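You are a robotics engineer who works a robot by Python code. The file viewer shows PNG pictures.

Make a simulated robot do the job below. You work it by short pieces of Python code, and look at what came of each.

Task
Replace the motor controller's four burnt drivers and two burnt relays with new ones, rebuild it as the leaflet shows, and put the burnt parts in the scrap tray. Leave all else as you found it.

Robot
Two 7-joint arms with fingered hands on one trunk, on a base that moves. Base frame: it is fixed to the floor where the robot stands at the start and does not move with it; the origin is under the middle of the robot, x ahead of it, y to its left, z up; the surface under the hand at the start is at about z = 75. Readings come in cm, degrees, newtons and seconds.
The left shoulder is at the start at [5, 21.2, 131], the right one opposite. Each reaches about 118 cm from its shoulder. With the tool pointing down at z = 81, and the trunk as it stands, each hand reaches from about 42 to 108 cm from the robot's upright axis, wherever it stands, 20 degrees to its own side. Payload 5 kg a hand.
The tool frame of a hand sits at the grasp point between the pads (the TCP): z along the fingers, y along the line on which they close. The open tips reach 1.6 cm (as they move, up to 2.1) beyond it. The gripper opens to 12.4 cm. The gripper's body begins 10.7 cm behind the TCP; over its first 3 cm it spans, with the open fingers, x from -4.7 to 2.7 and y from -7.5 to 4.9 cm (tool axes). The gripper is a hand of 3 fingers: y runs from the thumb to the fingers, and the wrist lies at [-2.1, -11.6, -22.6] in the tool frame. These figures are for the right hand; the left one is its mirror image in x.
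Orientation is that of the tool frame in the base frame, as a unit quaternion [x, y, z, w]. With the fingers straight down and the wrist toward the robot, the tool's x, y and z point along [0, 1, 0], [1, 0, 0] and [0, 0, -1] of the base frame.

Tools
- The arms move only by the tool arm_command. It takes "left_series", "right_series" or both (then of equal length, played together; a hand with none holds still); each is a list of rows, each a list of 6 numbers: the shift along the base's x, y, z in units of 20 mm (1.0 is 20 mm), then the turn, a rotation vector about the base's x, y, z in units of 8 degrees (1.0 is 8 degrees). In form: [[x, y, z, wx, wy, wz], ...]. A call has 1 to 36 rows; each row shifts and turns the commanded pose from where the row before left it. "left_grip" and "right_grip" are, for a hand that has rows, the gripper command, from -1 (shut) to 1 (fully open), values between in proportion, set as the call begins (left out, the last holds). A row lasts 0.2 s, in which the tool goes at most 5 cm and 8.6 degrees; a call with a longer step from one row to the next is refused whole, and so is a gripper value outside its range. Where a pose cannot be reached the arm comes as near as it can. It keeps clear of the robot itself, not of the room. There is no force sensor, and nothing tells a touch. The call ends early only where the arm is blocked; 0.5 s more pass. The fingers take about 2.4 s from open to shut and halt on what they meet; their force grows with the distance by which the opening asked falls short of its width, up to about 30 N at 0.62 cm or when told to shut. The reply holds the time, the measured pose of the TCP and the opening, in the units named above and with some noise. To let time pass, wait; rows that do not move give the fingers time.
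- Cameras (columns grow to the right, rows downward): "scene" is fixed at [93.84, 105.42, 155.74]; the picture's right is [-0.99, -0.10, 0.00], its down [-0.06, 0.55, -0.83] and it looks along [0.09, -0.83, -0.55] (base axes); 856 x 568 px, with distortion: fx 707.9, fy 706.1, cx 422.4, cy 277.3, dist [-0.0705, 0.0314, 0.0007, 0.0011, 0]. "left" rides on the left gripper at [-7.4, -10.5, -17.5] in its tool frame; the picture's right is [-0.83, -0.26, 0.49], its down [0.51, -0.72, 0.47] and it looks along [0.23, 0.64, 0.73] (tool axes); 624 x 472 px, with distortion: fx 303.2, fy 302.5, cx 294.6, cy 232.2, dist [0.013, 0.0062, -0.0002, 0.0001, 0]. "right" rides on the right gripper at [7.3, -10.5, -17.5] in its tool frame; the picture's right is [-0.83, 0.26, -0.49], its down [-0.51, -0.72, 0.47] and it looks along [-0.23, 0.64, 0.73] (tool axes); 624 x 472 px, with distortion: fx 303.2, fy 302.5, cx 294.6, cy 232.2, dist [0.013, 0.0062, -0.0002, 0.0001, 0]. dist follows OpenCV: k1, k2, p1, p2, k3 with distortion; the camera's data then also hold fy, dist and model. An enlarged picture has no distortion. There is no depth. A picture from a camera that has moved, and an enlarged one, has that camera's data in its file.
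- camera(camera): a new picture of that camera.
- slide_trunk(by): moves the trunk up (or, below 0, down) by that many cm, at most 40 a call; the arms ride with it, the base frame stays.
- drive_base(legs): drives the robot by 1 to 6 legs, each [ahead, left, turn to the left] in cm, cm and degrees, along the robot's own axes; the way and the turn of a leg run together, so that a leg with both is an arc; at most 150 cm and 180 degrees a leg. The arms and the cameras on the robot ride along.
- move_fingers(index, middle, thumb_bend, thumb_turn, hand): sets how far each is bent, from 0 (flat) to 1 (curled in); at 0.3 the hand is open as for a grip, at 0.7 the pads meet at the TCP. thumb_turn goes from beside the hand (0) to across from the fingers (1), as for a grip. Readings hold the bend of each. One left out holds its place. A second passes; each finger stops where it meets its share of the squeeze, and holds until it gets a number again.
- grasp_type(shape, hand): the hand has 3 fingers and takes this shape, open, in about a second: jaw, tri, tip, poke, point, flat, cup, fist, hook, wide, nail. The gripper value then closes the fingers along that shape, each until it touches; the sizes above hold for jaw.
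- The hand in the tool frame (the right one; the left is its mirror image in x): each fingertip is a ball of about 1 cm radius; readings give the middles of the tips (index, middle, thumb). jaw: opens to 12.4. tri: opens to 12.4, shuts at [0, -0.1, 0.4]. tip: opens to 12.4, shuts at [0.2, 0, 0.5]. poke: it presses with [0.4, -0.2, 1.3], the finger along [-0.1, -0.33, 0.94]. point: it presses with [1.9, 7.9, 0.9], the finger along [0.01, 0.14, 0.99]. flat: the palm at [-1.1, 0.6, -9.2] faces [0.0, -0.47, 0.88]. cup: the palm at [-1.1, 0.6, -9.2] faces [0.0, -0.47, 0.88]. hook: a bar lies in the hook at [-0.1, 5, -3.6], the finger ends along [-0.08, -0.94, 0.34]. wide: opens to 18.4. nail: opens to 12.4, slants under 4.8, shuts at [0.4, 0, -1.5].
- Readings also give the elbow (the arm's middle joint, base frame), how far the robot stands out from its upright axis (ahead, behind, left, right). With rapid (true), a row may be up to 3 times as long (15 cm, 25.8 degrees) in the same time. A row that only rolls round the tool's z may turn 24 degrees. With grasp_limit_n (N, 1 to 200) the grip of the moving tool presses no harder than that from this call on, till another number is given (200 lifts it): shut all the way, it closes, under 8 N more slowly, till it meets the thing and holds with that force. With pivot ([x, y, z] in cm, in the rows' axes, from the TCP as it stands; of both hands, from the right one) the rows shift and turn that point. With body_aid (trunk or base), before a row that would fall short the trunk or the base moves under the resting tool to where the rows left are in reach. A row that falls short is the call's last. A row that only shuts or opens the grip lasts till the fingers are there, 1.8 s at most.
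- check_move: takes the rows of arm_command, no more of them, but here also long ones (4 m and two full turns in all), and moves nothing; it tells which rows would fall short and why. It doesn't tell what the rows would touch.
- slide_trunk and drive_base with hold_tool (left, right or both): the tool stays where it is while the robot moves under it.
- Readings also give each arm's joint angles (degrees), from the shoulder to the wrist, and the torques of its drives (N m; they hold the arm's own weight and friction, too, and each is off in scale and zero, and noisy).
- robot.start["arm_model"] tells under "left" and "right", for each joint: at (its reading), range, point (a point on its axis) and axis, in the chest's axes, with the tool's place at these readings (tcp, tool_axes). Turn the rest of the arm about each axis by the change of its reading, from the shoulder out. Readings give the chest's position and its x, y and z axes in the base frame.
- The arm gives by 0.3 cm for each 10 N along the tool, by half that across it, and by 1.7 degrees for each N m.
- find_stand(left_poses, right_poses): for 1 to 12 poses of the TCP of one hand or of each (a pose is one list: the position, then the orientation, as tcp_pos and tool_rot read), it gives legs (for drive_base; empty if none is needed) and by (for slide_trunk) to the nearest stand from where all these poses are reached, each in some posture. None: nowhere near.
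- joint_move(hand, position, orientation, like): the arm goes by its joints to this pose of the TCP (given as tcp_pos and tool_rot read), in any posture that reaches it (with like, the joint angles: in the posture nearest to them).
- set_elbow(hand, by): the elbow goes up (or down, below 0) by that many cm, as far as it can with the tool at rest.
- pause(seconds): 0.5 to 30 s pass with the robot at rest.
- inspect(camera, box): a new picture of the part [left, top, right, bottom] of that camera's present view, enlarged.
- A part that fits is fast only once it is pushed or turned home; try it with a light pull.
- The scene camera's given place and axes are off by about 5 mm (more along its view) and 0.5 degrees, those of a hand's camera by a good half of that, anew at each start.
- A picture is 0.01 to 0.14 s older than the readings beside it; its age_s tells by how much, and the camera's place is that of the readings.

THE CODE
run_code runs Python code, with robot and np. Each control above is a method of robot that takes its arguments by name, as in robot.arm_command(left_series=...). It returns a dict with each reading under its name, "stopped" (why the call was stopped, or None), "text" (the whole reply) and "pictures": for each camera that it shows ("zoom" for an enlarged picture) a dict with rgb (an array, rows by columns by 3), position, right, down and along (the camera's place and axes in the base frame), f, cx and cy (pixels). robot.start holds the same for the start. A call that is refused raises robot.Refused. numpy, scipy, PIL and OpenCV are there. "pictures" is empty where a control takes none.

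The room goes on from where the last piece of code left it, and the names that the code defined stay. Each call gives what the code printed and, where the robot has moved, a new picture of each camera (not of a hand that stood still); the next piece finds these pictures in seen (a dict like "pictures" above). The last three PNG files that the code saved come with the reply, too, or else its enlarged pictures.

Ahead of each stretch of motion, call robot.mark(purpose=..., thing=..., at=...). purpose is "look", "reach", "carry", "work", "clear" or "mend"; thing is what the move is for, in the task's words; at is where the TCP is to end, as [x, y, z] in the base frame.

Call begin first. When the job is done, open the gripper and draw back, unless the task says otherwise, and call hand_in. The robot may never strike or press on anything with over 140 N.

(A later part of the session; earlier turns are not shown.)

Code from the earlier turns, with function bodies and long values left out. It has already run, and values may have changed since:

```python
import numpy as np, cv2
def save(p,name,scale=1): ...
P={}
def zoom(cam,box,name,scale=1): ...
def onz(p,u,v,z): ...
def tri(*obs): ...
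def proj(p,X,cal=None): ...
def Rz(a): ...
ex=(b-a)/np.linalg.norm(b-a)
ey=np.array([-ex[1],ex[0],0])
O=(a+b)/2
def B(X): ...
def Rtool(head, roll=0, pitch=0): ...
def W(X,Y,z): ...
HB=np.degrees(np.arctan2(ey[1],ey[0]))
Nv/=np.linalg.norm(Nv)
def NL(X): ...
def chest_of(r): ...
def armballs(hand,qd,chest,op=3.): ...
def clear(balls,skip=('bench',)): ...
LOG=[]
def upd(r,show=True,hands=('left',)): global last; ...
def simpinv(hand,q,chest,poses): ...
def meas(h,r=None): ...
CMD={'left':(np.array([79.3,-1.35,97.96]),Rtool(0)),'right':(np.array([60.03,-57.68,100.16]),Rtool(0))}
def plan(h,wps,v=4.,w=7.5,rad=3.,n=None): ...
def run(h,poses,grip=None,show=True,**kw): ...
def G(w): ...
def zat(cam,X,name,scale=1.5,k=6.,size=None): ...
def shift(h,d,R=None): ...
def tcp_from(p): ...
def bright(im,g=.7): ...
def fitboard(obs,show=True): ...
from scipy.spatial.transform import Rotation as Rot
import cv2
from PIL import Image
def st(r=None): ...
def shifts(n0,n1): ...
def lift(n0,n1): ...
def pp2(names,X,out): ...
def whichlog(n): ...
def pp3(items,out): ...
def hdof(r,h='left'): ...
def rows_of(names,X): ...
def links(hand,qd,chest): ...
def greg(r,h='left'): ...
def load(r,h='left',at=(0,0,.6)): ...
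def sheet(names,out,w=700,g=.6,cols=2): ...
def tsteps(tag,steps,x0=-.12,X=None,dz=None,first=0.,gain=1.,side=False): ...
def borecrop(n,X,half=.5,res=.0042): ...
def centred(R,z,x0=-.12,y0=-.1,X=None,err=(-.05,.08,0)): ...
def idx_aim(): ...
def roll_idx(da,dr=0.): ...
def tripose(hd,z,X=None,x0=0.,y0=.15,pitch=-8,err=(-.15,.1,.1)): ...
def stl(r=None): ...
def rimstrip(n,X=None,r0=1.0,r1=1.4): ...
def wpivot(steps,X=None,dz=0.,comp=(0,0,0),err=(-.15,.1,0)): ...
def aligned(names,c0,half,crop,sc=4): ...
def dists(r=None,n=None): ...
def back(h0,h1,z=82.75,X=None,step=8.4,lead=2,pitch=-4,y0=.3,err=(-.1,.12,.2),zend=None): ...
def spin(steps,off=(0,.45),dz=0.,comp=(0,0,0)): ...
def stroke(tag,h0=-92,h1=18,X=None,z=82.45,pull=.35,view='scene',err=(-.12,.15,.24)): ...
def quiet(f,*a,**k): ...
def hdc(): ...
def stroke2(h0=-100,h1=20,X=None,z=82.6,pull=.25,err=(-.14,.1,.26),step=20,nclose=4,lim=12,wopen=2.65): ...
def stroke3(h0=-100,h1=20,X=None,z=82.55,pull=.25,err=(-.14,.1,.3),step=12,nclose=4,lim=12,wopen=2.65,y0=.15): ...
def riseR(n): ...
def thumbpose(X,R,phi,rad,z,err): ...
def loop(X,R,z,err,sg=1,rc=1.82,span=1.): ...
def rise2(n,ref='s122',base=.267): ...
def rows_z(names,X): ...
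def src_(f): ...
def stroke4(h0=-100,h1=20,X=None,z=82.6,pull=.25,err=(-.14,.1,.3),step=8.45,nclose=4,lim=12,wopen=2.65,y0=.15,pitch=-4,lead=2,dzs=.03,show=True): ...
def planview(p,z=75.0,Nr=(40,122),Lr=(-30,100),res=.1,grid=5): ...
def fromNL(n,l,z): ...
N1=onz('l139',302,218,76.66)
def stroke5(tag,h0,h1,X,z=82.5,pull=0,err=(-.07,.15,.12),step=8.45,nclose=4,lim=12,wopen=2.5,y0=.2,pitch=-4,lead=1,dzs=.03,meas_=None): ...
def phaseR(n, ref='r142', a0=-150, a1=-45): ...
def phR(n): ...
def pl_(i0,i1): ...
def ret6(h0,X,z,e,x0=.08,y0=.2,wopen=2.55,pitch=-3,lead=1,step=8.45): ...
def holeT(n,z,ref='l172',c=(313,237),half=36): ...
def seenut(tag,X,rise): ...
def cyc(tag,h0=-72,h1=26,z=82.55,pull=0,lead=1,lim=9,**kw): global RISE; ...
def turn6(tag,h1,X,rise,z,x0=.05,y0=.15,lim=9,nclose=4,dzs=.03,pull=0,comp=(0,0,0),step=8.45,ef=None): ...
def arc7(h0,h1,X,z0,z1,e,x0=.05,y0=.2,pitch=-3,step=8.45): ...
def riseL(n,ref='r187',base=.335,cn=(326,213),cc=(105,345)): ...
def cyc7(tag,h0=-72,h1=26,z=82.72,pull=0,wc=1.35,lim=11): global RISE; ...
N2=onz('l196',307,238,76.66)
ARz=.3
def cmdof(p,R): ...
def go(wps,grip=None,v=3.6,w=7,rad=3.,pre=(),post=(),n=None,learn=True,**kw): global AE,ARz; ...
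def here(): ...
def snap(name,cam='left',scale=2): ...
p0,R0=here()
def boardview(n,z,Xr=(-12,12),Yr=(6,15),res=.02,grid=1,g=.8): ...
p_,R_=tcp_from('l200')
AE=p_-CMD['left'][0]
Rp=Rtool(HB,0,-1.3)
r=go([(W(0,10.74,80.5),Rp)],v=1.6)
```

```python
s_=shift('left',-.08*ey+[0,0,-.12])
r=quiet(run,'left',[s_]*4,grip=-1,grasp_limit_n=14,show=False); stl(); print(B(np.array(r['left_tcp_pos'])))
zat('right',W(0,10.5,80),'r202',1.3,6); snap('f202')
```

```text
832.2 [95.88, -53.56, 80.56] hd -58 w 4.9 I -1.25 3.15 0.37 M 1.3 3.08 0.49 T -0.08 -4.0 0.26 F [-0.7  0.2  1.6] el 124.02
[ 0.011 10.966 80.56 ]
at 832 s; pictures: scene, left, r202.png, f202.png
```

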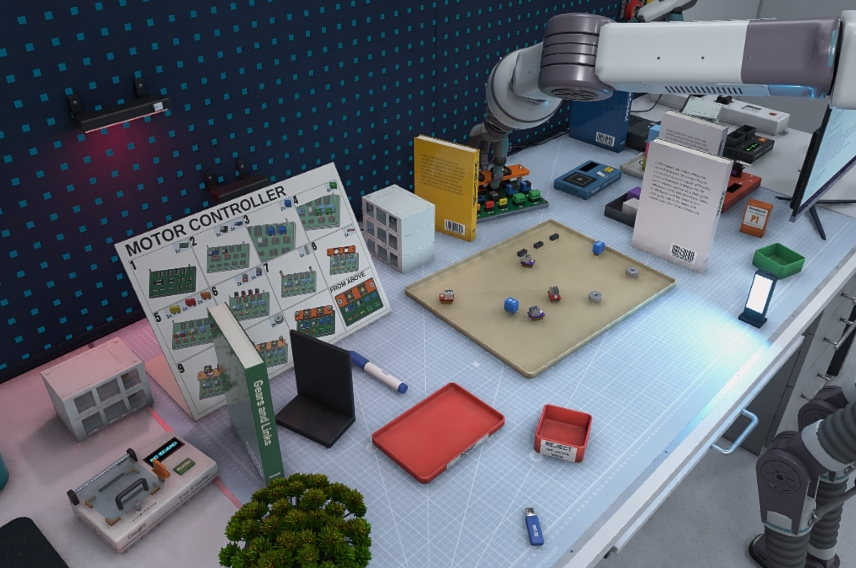

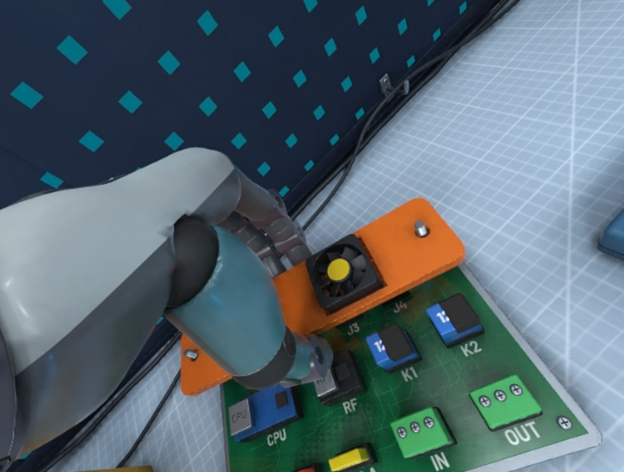

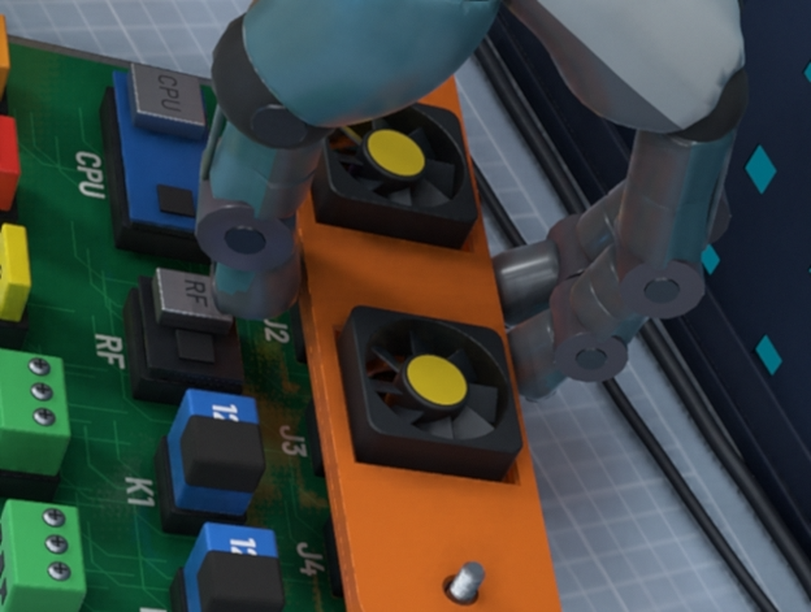

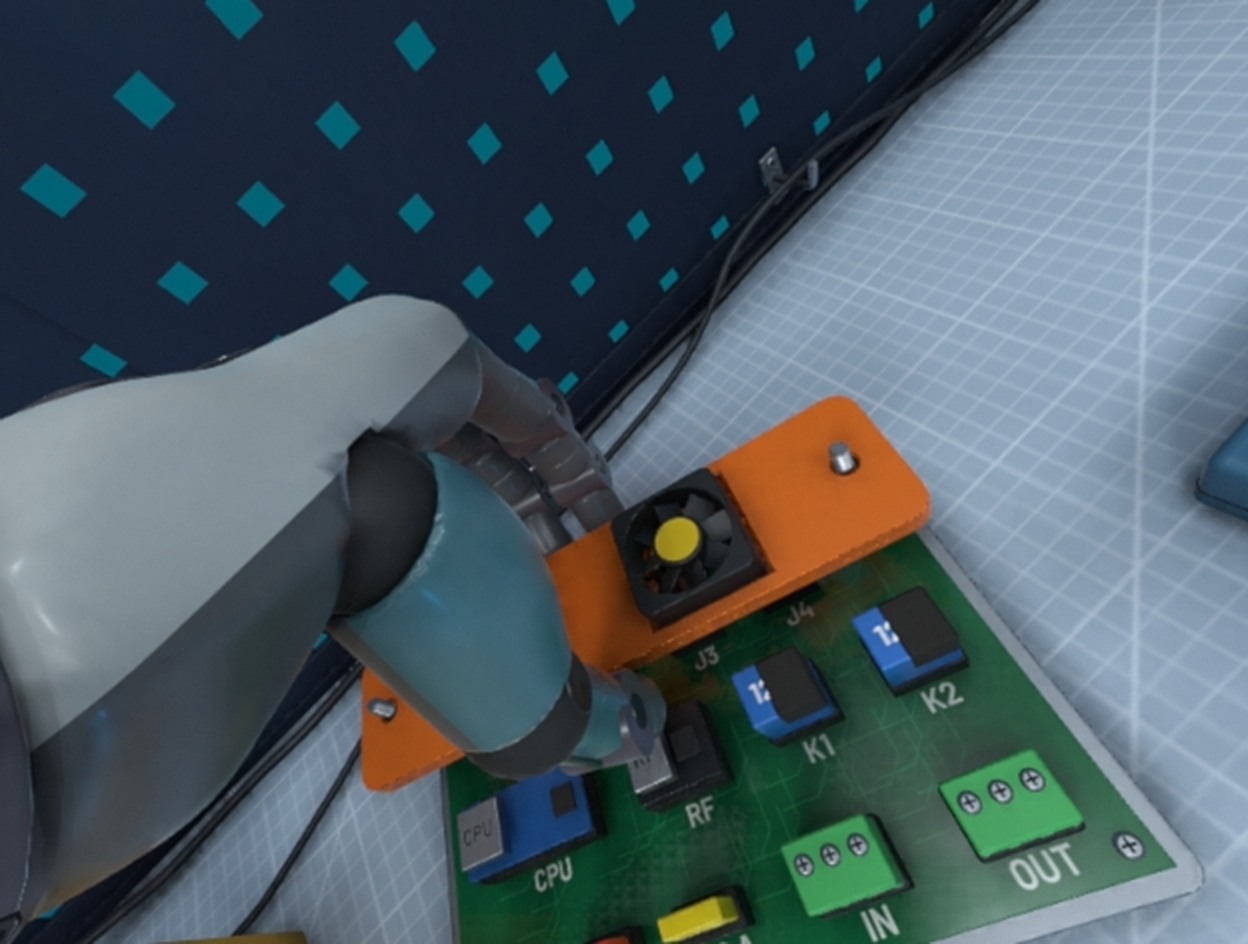

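```python
zat('left',W(9.4,10.5,80.4),'hR0',1.,6); zat('left',W(-9.4,10.5,80.4),'hL0',1.,6)
PLATE_GRIP=(CMD['left'],meas('left'))
robot.mark(purpose='carry',thing='orange plate',at=list(np.round((N1+N2)/2+[0,0,.8],1)))
r=quiet(run,'left',[shift('left',[0,0,d_]) for d_ in (.25,.6,1.05,1.5)],show=False); stl()
zoom('scene',[480,145,550,195],'s203',1.2); zat('left',W(9.4,10.5,81.9),'hR1',1.,6); zat('left',W(-9.4,10.5,81.9),'hL1',1.,6); sheet(['hL0','hR0','hL1','hR1'],'sh.png',w=624,g=.8)
```

```text
833.7 [95.81, -53.38, 82.01] hd -58 w 4.45 I -1.24 3.04 0.52 M 1.22 3.07 0.44 T 0.02 -3.66 0.25 F [-0.1 -0.7 -0.9] el 125.07
at 834 s; pictures: scene, left, hR1.png, hL1.png, sh.png
```

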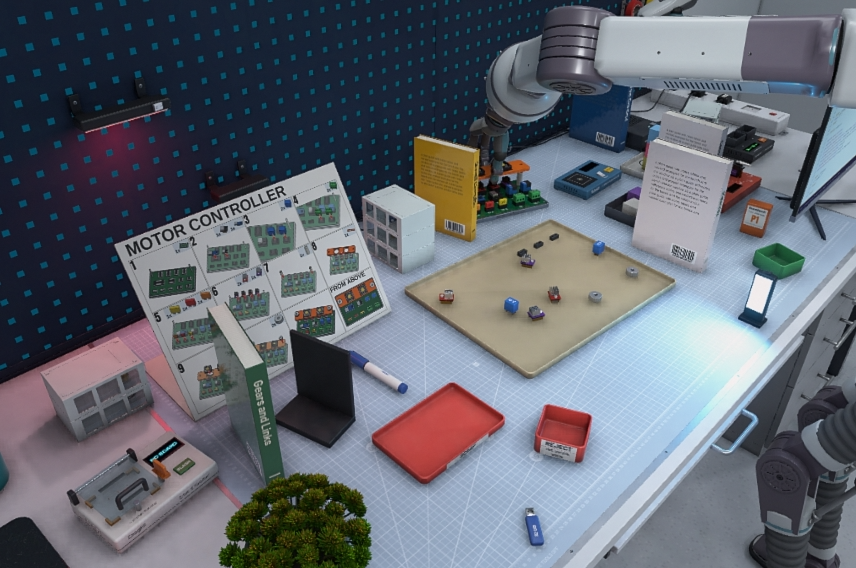

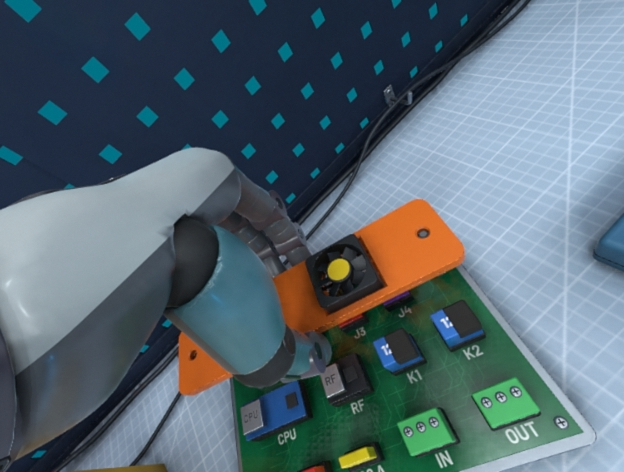

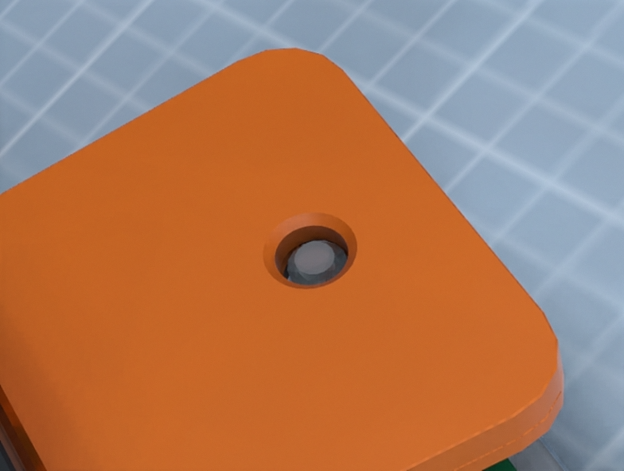

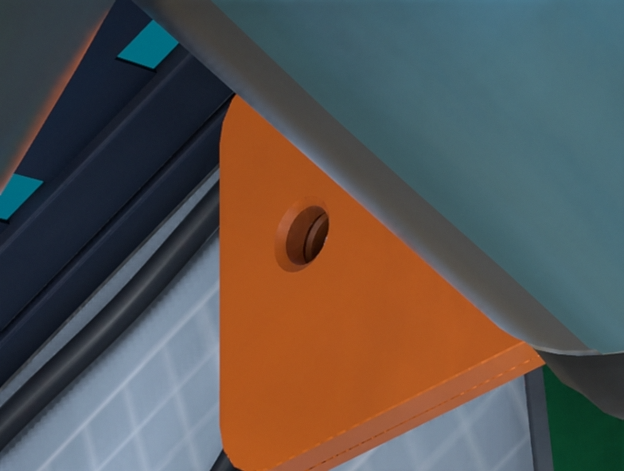

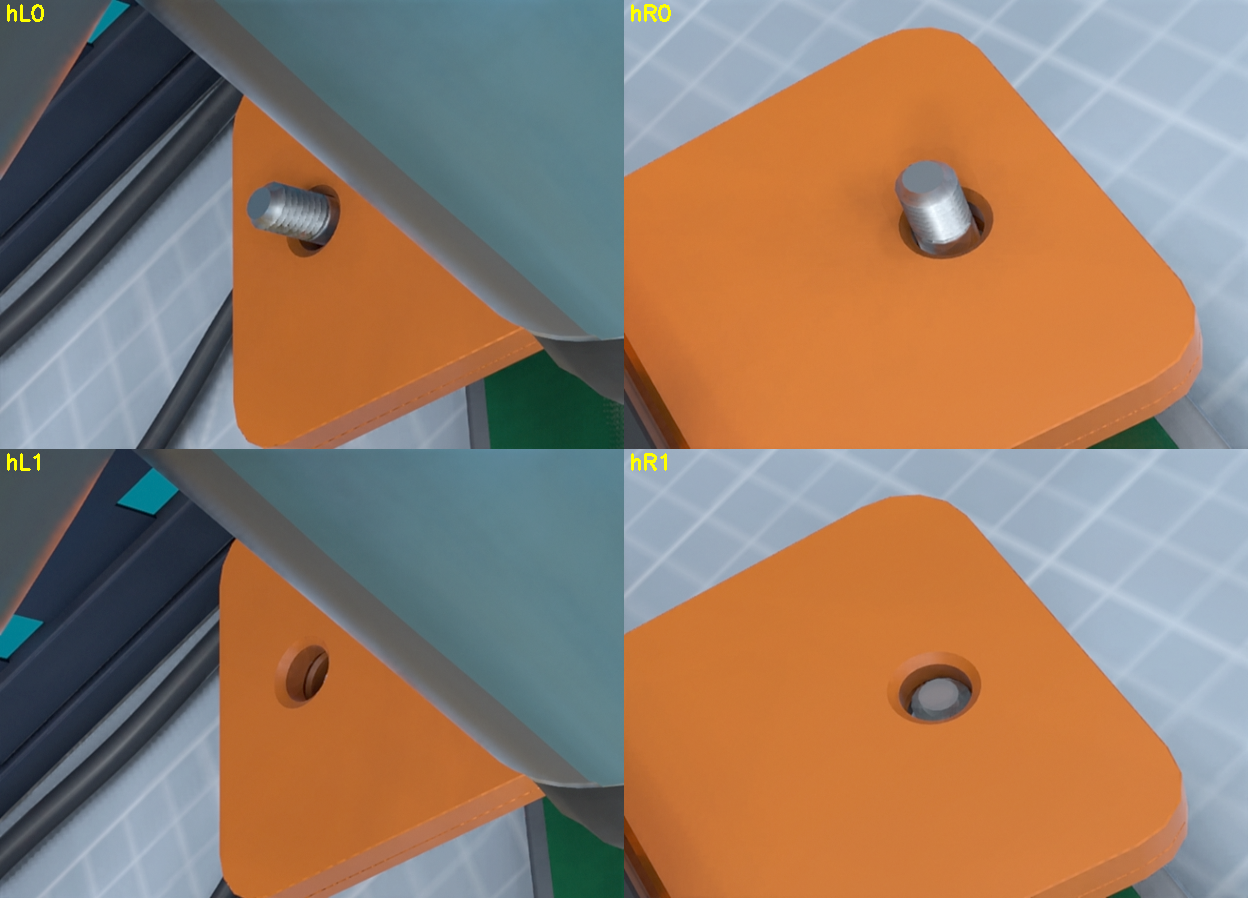

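```python
N1=fromNL(62.28,26.47,76.66); PCn=(N1+N2)/2; Rq=Rtool(-40.2,0,-1.3); TP=PCn+.3*Nv; TP[2]=77.37
p0,R0=here()
r=go([(p0+[0,0,4],R0),(fromNL(89,24.5,86),Rtool(-52,0,-1.3)),(fromNL(74,32,84),Rq),(TP+[0,0,5],Rq),(TP+[0,0,.9],Rq)],v=2.6,w=4,rad=4.)
snap('f204'); zat('scene',PCn,'s204',1.2,5)
```

```text
rows 23 clear (np.float64(4.1), 'wbook') row 11 q [  95.   59. -124.  134.    7.  -70.  105.]
   err [ 0.15  0.24 -0.26] [-0.16 -0.11  0.06]
838.8 [69.12, -15.31, 78.34] hd -41 w 4.39 I -1.33 2.95 0.48 M 1.22 3.07 0.44 T -0.04 -3.68 0.37 F [ 0.5 -0.8 -1.7] el 121.24
at 839 s; pictures: scene, left, f204.png, s204.png
```

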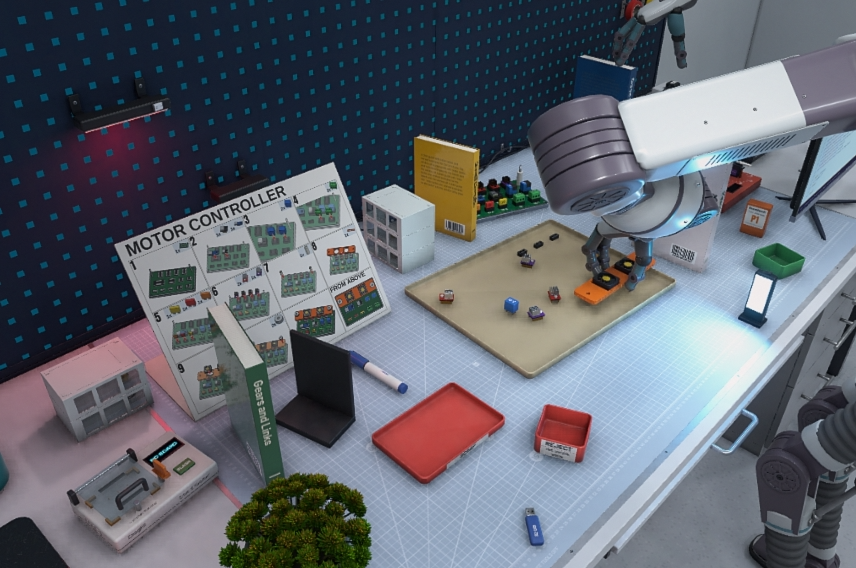

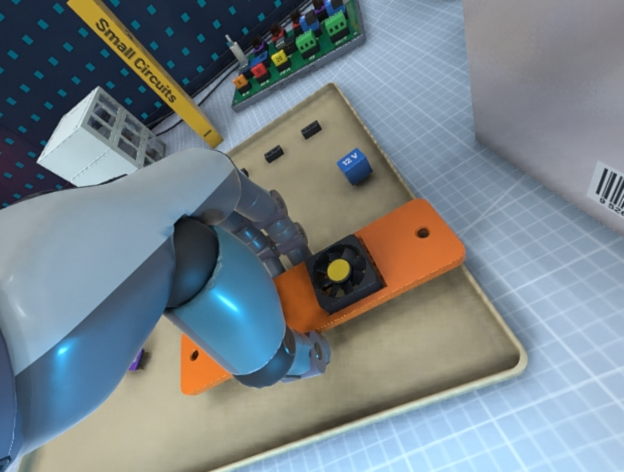

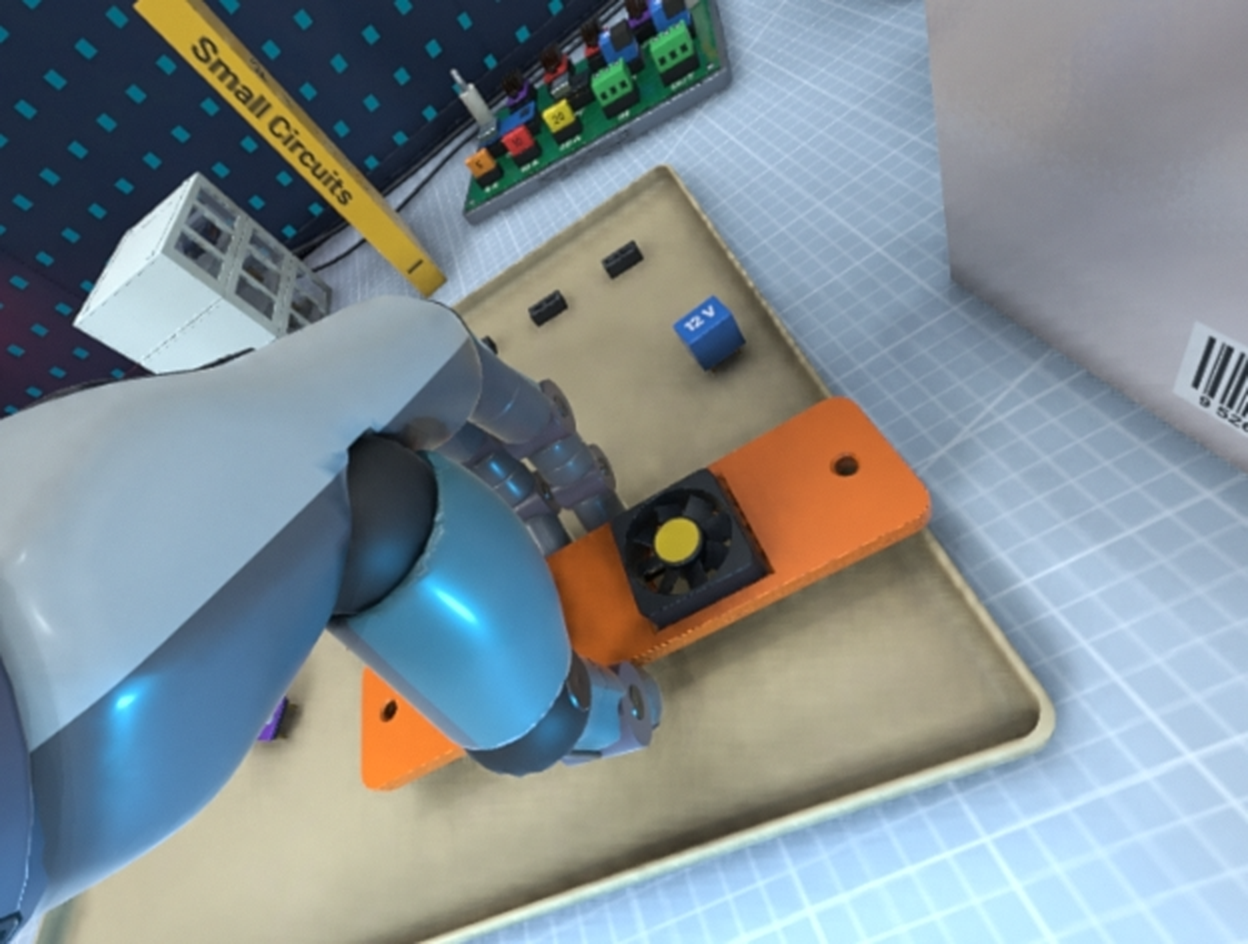

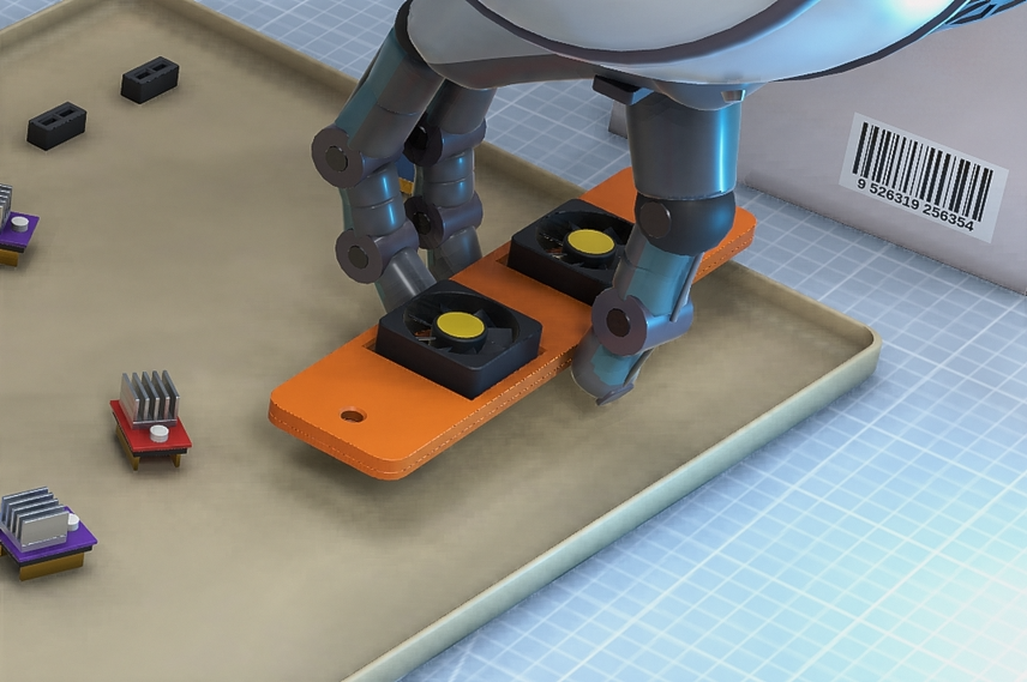

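```python
zt=last['left_tcp_pos'][2]-.18
a=onz('f204',846,465,zt); b=onz('f204',389,711,zt); print(NL(a),NL(b),NL((a+b)/2),np.linalg.norm(a-b),NL(N1),NL(N2))
print(tri(('f204',389,711),('s204',352,414)))
print('rim',tri(('f204',1047,712),('s204',876,338)))
```

```text
[62.125 23.501 78.16 ] [62.334 42.356 78.16 ] [62.229 32.929 78.16 ] 18.85667951847867 [62.28 26.47 76.66] [62.303 39.46  76.66 ]
(array([74.881, -7.906, 78.191]), array([0.026, 0.026]))
rim (array([ 56.358, -17.592,  76.038]), array([0.109, 0.109]))
at 839 s; pictures: none, as the robot has not moved
```

```python
r=quiet(run,'left',[shift('left',.03*Nv+[0,0,d_]) for d_ in (-.4,-.75,-.95,-1.05)],show=False); stl(); zat('scene',PCn,'s205',1.2,5)
```

```text
840.0 [68.96, -15.3, 77.4] hd -41 w 4.39 I -1.33 2.95 0.48 M 1.22 3.07 0.44 T -0.02 -3.69 0.36 F [-0.2 -0.1  2.2] el 120.69
at 840 s; pictures: scene, left, s205.png
```

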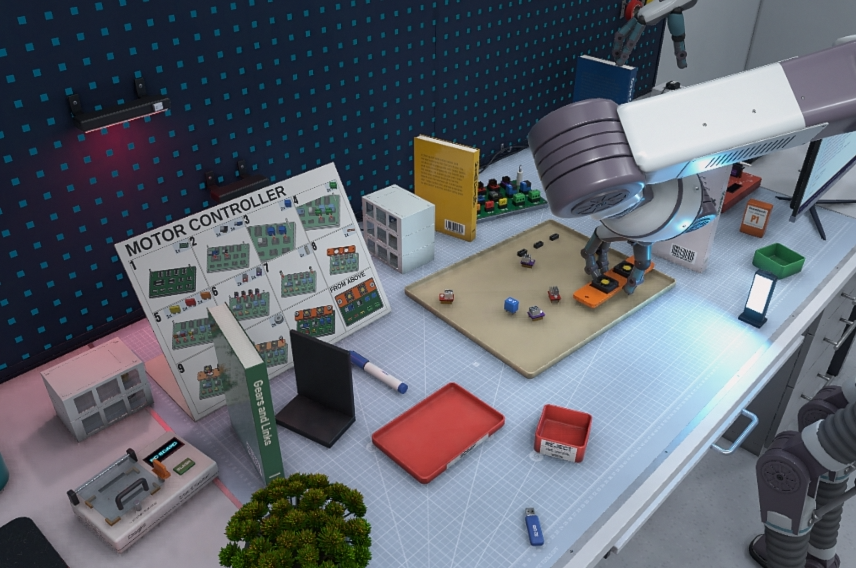

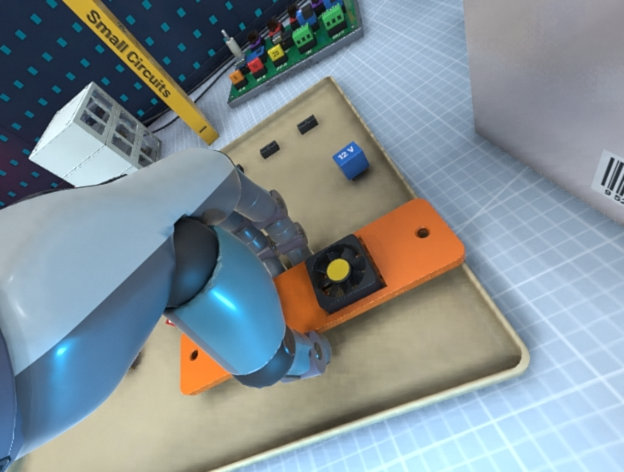

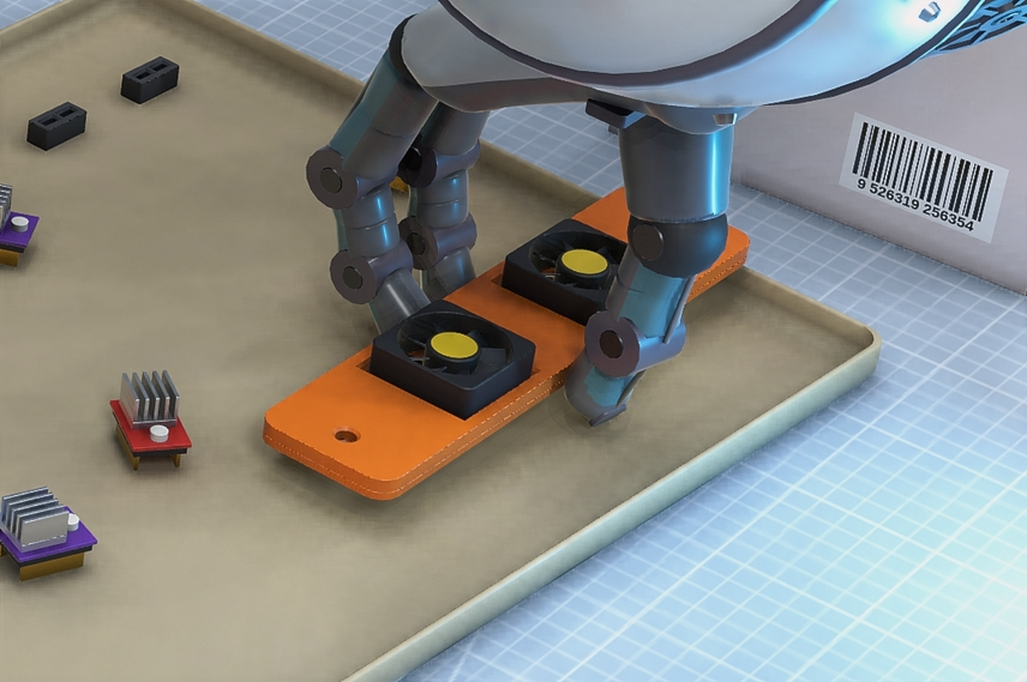

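```python
robot.mark(purpose='clear',thing='orange plate',at=list(np.round(TP+[0,0,5],1)))
r=quiet(run,'left',[shift('left',[0,0,.05])]*3,grip=G(6.4),show=False); stl(); zat('scene',PCn,'s206',1.2,5); snap('f206')
PLATE_PARK=(CMD['left'],meas('left'))
for i in (121,123,153,154,155): print(LOG[i]['left_fingertips'],LOG[i]['left_bend'],round(hdof(LOG[i])),LOG[i]['left_tcp_pos'],LOG[i]['left_grip_width'])
print(LOG[109]['left_fingertips'],LOG[110]['left_fingertips'],LOG[202]['left_fingertips'])
print([k for k in P if P[k].get('cam')=='scene'])
```

```text
841.8 [68.94, -15.37, 77.22] hd -41 w 6.47 I -1.12 4.23 0.51 M 1.15 4.12 0.49 T 0.0 -4.28 0.42 F [ 0.2 -0.5 -0.3] el 120.6
[[-0.26, 1.5, 0.5], [1.35, -0.5, -6.61], [-0.02, -1.66, 0.41]] [0.65, 0.98, 0.66, 1.0] 22 [87.44, -57.93, 82.53] 1.11
[[-0.26, 1.5, 0.5], [1.36, -0.22, -7.11], [-0.02, -1.72, 0.4]] [0.66, 1.0, 0.66, 1.0] -18 [87.71, -57.93, 82.45] 1.15
[[-0.35, 1.35, 0.5], [1.25, -0.29, -7.1], [0.22, -1.7, 0.3]] [0.66, 1.0, 0.66, 1.0] -15 [87.7, -57.88, 82.5] 1.11
[[-0.35, 1.35, 0.5], [1.25, -0.29, -7.1], [0.44, -1.71, 0.35]] [0.66, 1.0, 0.65, 1.0] -5 [87.61, -58.01, 82.51] 1.12
[[-0.3, 1.61, 0.46], [1.25, -0.29, -7.1], [0.27, -1.9, 0.42]] [0.65, 1.0, 0.67, 1.0] 5 [87.52, -58.15, 82.49] 1.05
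[[-0.13, 7.04, 0.32], [1.44, -0.37, -5.25], [-0.02, -7.08, 0.22]] [[-0.09, 2.57, 0.49], [1.25, -0.39, -5.71], [-0.01, -2.83, 0.37]] [[-0.47, 2.78, -1.39], [1.19, -0.39, -5.58], [-0.33, -2.74, -1.72]]
['scene0', 's_b0', 's_ov', 's_f', 's_p1', 's_edge', 's_rt', 's_p3', 's_mon', 's2_a', 's3_a', 's4_a', 's4_b', 's5_a', 's6_a', 's7_a', 's8_a', 'leaf10', 's9_a', 's10_a', 's11_a', 's12_a', 's13_a', 's15_a', 's16_a', 's17_a', 's18_a', 's20_a', 's24_a', 's25_a', 's26_a', 's28_a', 's29_a', 's30_a', 's70_a', 's72', 'lf1', 'lf2', 'fs_s', 's97_a', 's97_s', 's101_0', 's101_1', 's102_0', 's102_1', 's102_2', 's102_3', 's102_4', 's102_5', 's102_6', 's109', 's111', 's112_0', 's112_1', 's113_0', 's113_1', 's113_2', 's114', 's115', 's116', 's117', 's118', 's119', 's120_0', 's121_0', 's121_1', 's121_2', 's121_3', 's122', 's123', 's124', 's125', 's130', 's131', 's132', 's133', 's134', 's135', 'sA', 's136', 's137', 's138', 's139', 'sB', 's140', 's142', 's186', 's195', 's196', 's200', 's201', 's203', 's204', 's205', 's206']
at 842 s; pictures: scene, left, s206.png, f206.png
```

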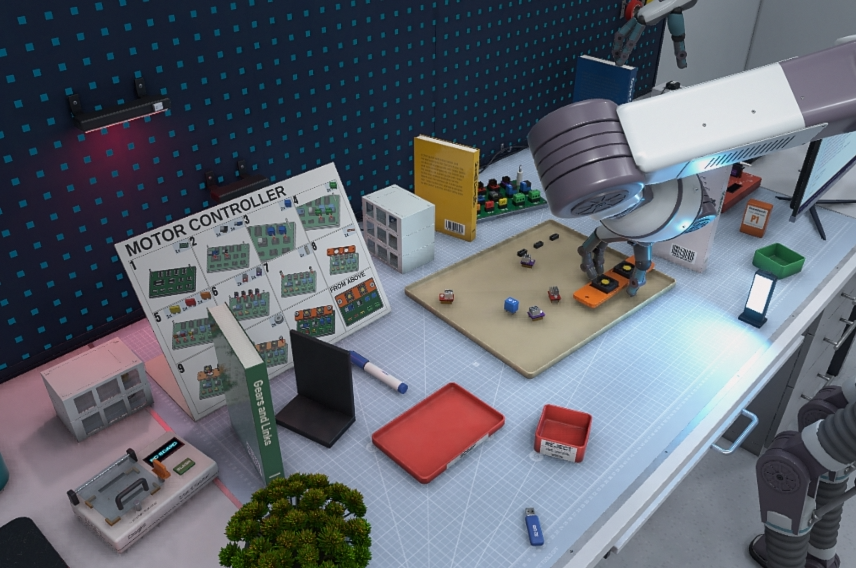

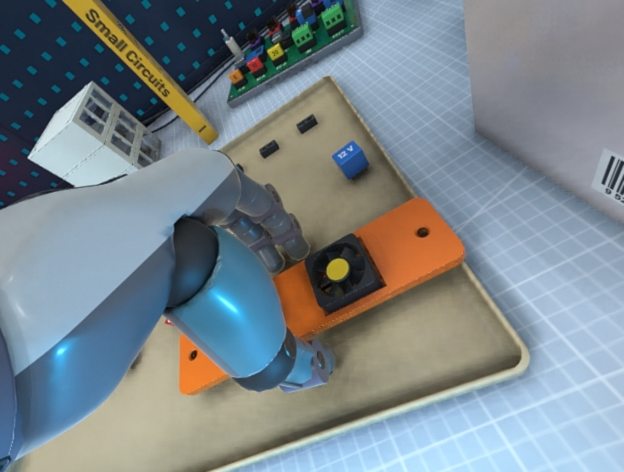

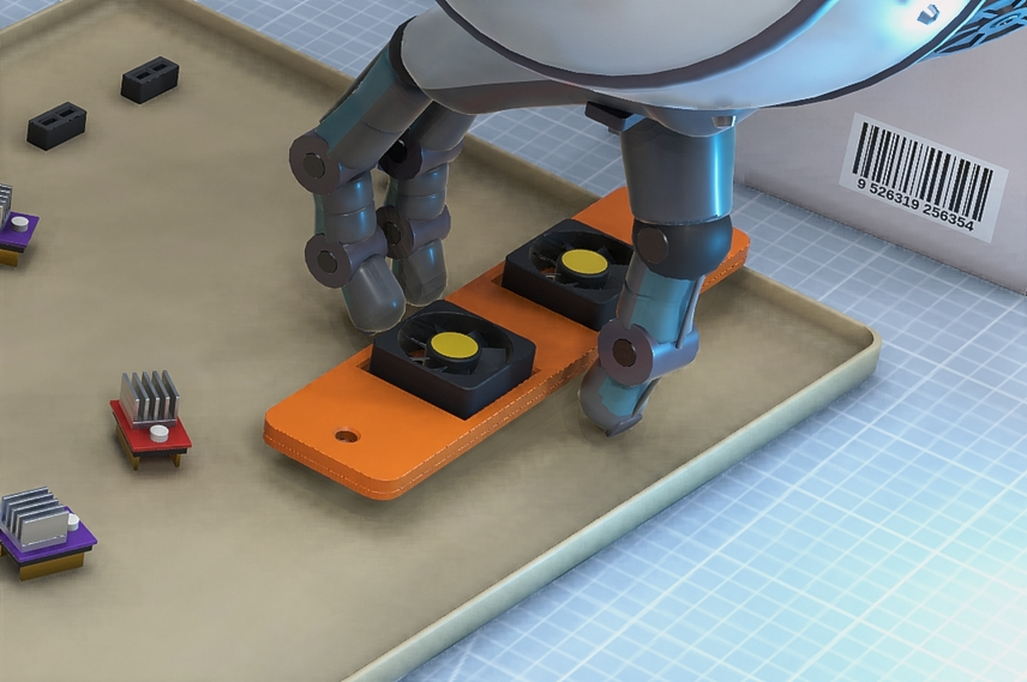

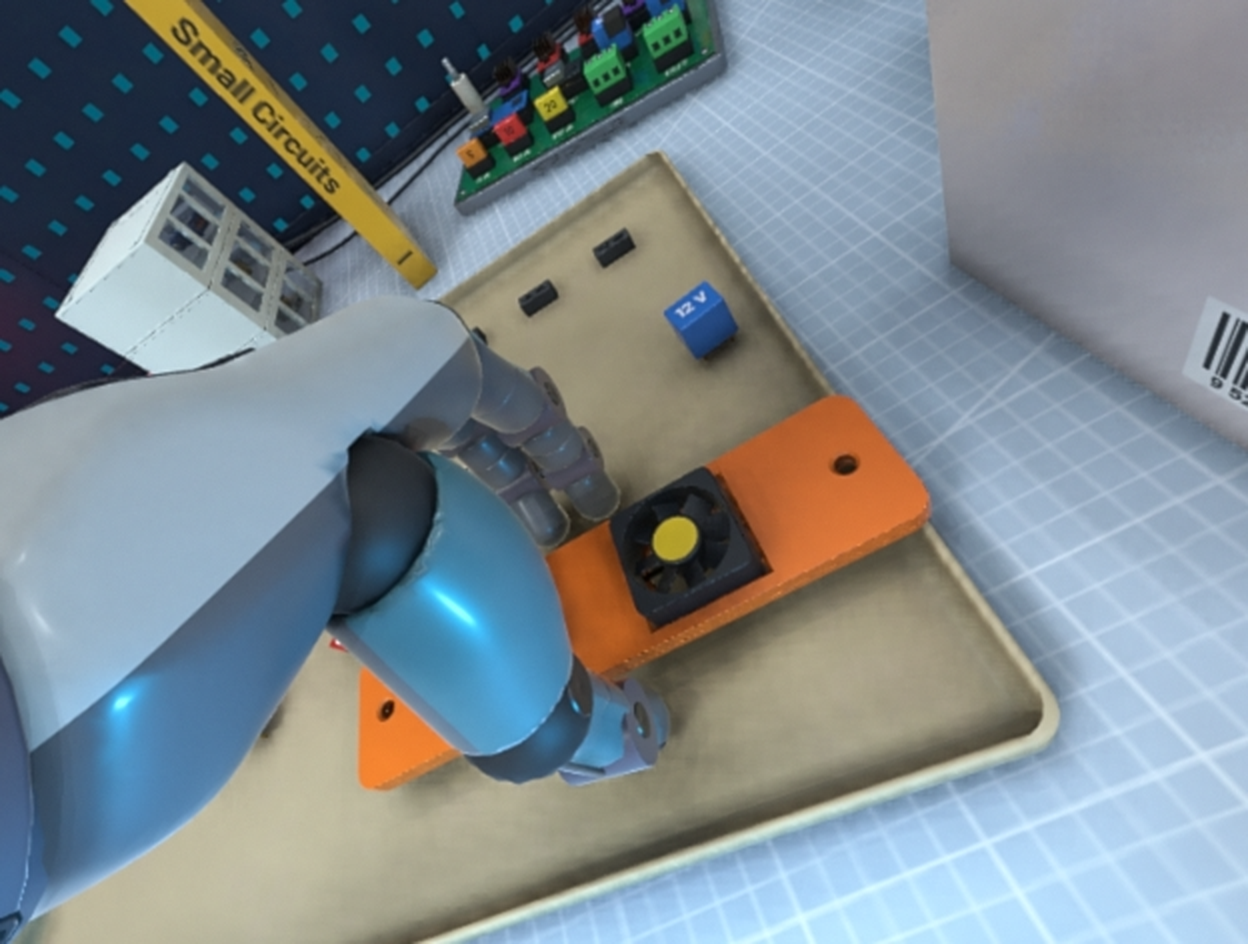

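```python
def toolview(n,r_,x=0.,yr=(-5,5),zr=(-5,2.6),res=.01,g=.6):
    p,R=meas('left',r_); ys=np.arange(yr[1],yr[0],-res); zs=np.arange(zr[0],zr[1],res); YY,ZZ=np.meshgrid(ys,zs)
    pts=p+(R@np.stack([np.full(YY.size,x),YY.ravel(),ZZ.ravel()])).T; uv=proj(dict(P[n],scale=1),pts).astype(np.float32)
    im=bright(cv2.remap(P[n]['rgb'],uv[:,0].reshape(YY.shape),uv[:,1].reshape(YY.shape),cv2.INTER_CUBIC),g).copy()
    U=lambda y,z:(int(round((yr[1]-y)/res)),int(round((z-zr[0])/res)))
    for y in range(int(yr[0]),int(yr[1])+1):
        cv2.putText(im,str(y),(U(y,0)[0]-5,14),0,.5,(255,255,0),1)
        for z in range(int(zr[0]),int(zr[1])+1): cv2.drawMarker(im,U(y,z),(0,255,255),0,9,1)
    for z in range(int(zr[0]),int(zr[1])+1): cv2.putText(im,str(z),(2,U(0,z)[1]+4),0,.5,(255,255,0),1)
    for t in r_['left_fingertips']: cv2.circle(im,U(t[1],t[2]),int(1/res),(255,0,0),1); cv2.circle(im,U(t[1],t[2]),3,(255,0,0),-1)
    return im
r135=[x for x in LOG if abs(x['t']-562.5)<.06][0]
Image.fromarray(toolview('s135',r135)).save('tv.png')
zoom('scene',[478,165,538,205],'s207',1.4); zat('right',W(1,9,78),'r207',1.6,6)
```

```text
at 842 s; pictures: tv.png, s207.png, r207.png
```

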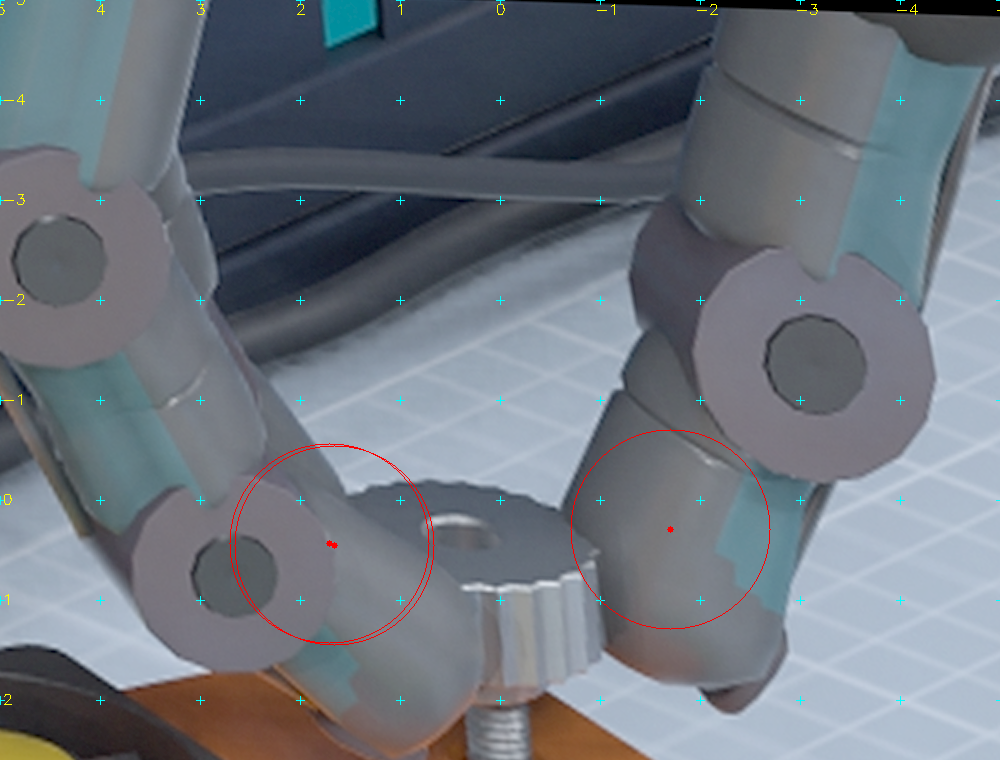

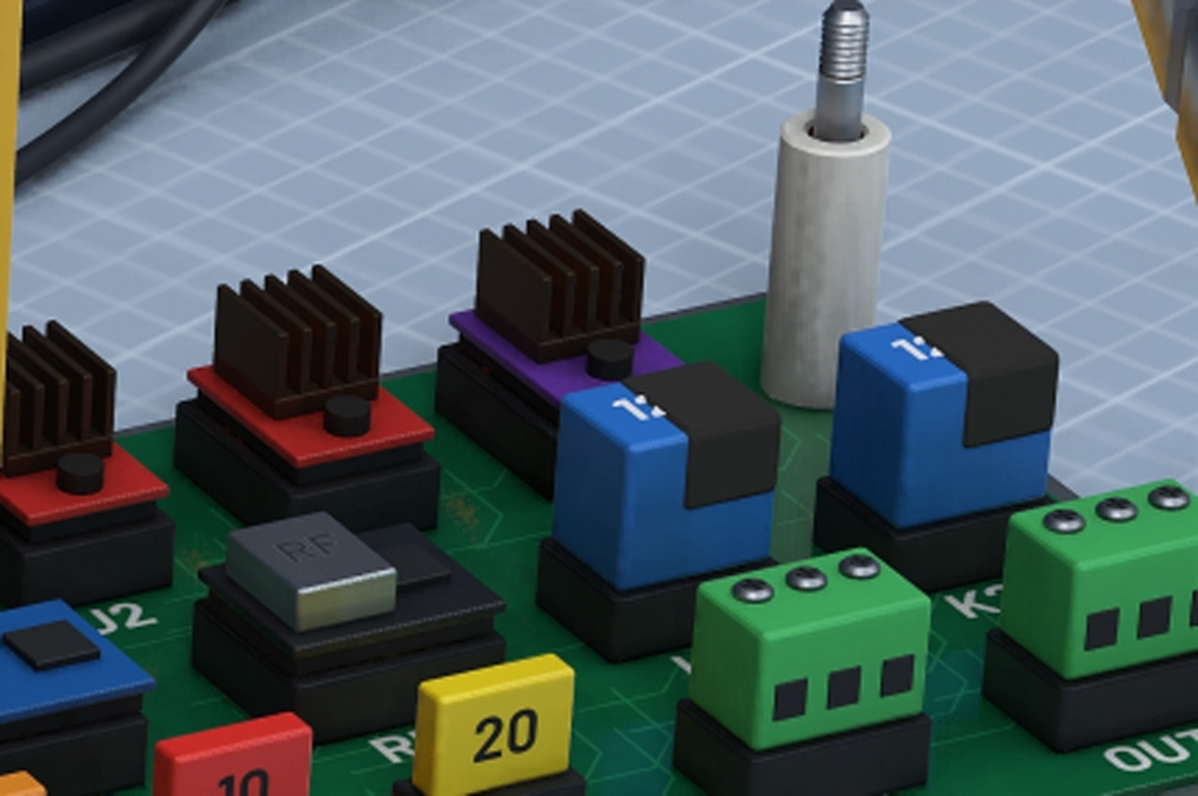

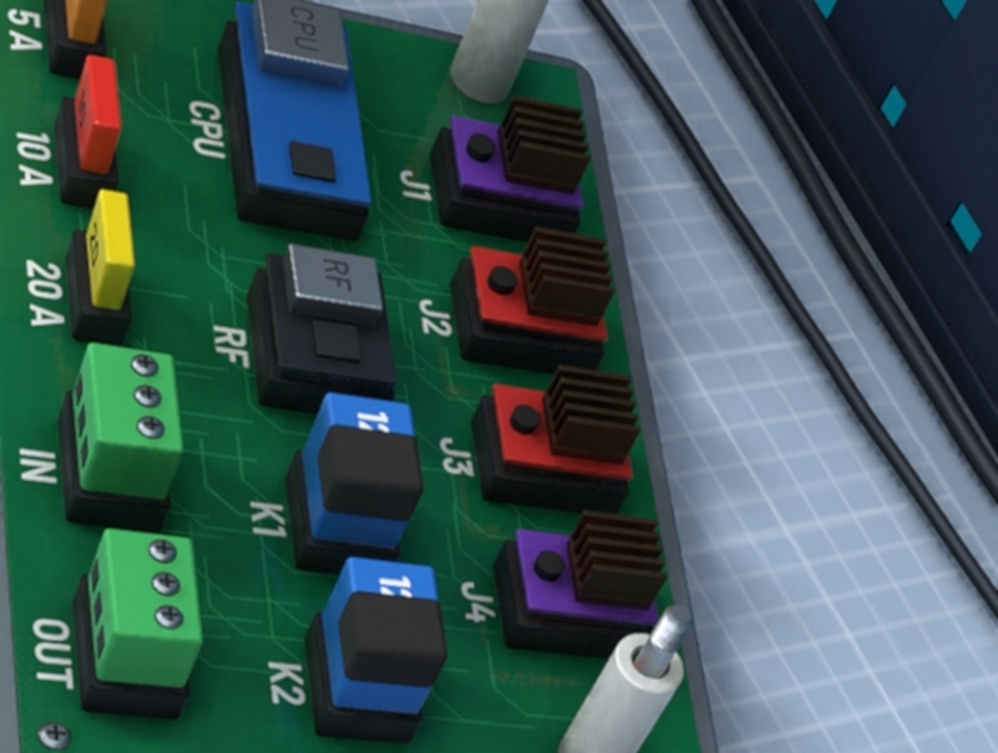

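```python
a=toolview('s135',r135,x=1.23,yr=(-1,7),zr=(-6,2.6),res=.0125); b=toolview('s135',r135,x=2.25,yr=(-1,7),zr=(-6,2.6),res=.0125)
Image.fromarray(np.hstack([a,b])).save('tv.png')
a=toolview('s135',r135,x=0,yr=(-6,1),zr=(-6,2.6),res=.0125); b=toolview('s135',r135,x=1.15,yr=(-6,1),zr=(-6,2.6),res=.0125)
Image.fromarray(np.hstack([a,b])).save('tv2.png')
print(r135['left_fingertips'])
```

```text
[[-1.31, 1.71, 0.43], [1.3, 1.66, 0.45], [0.06, -1.7, 0.29]]
at 842 s; pictures: tv.png, tv2.png
```

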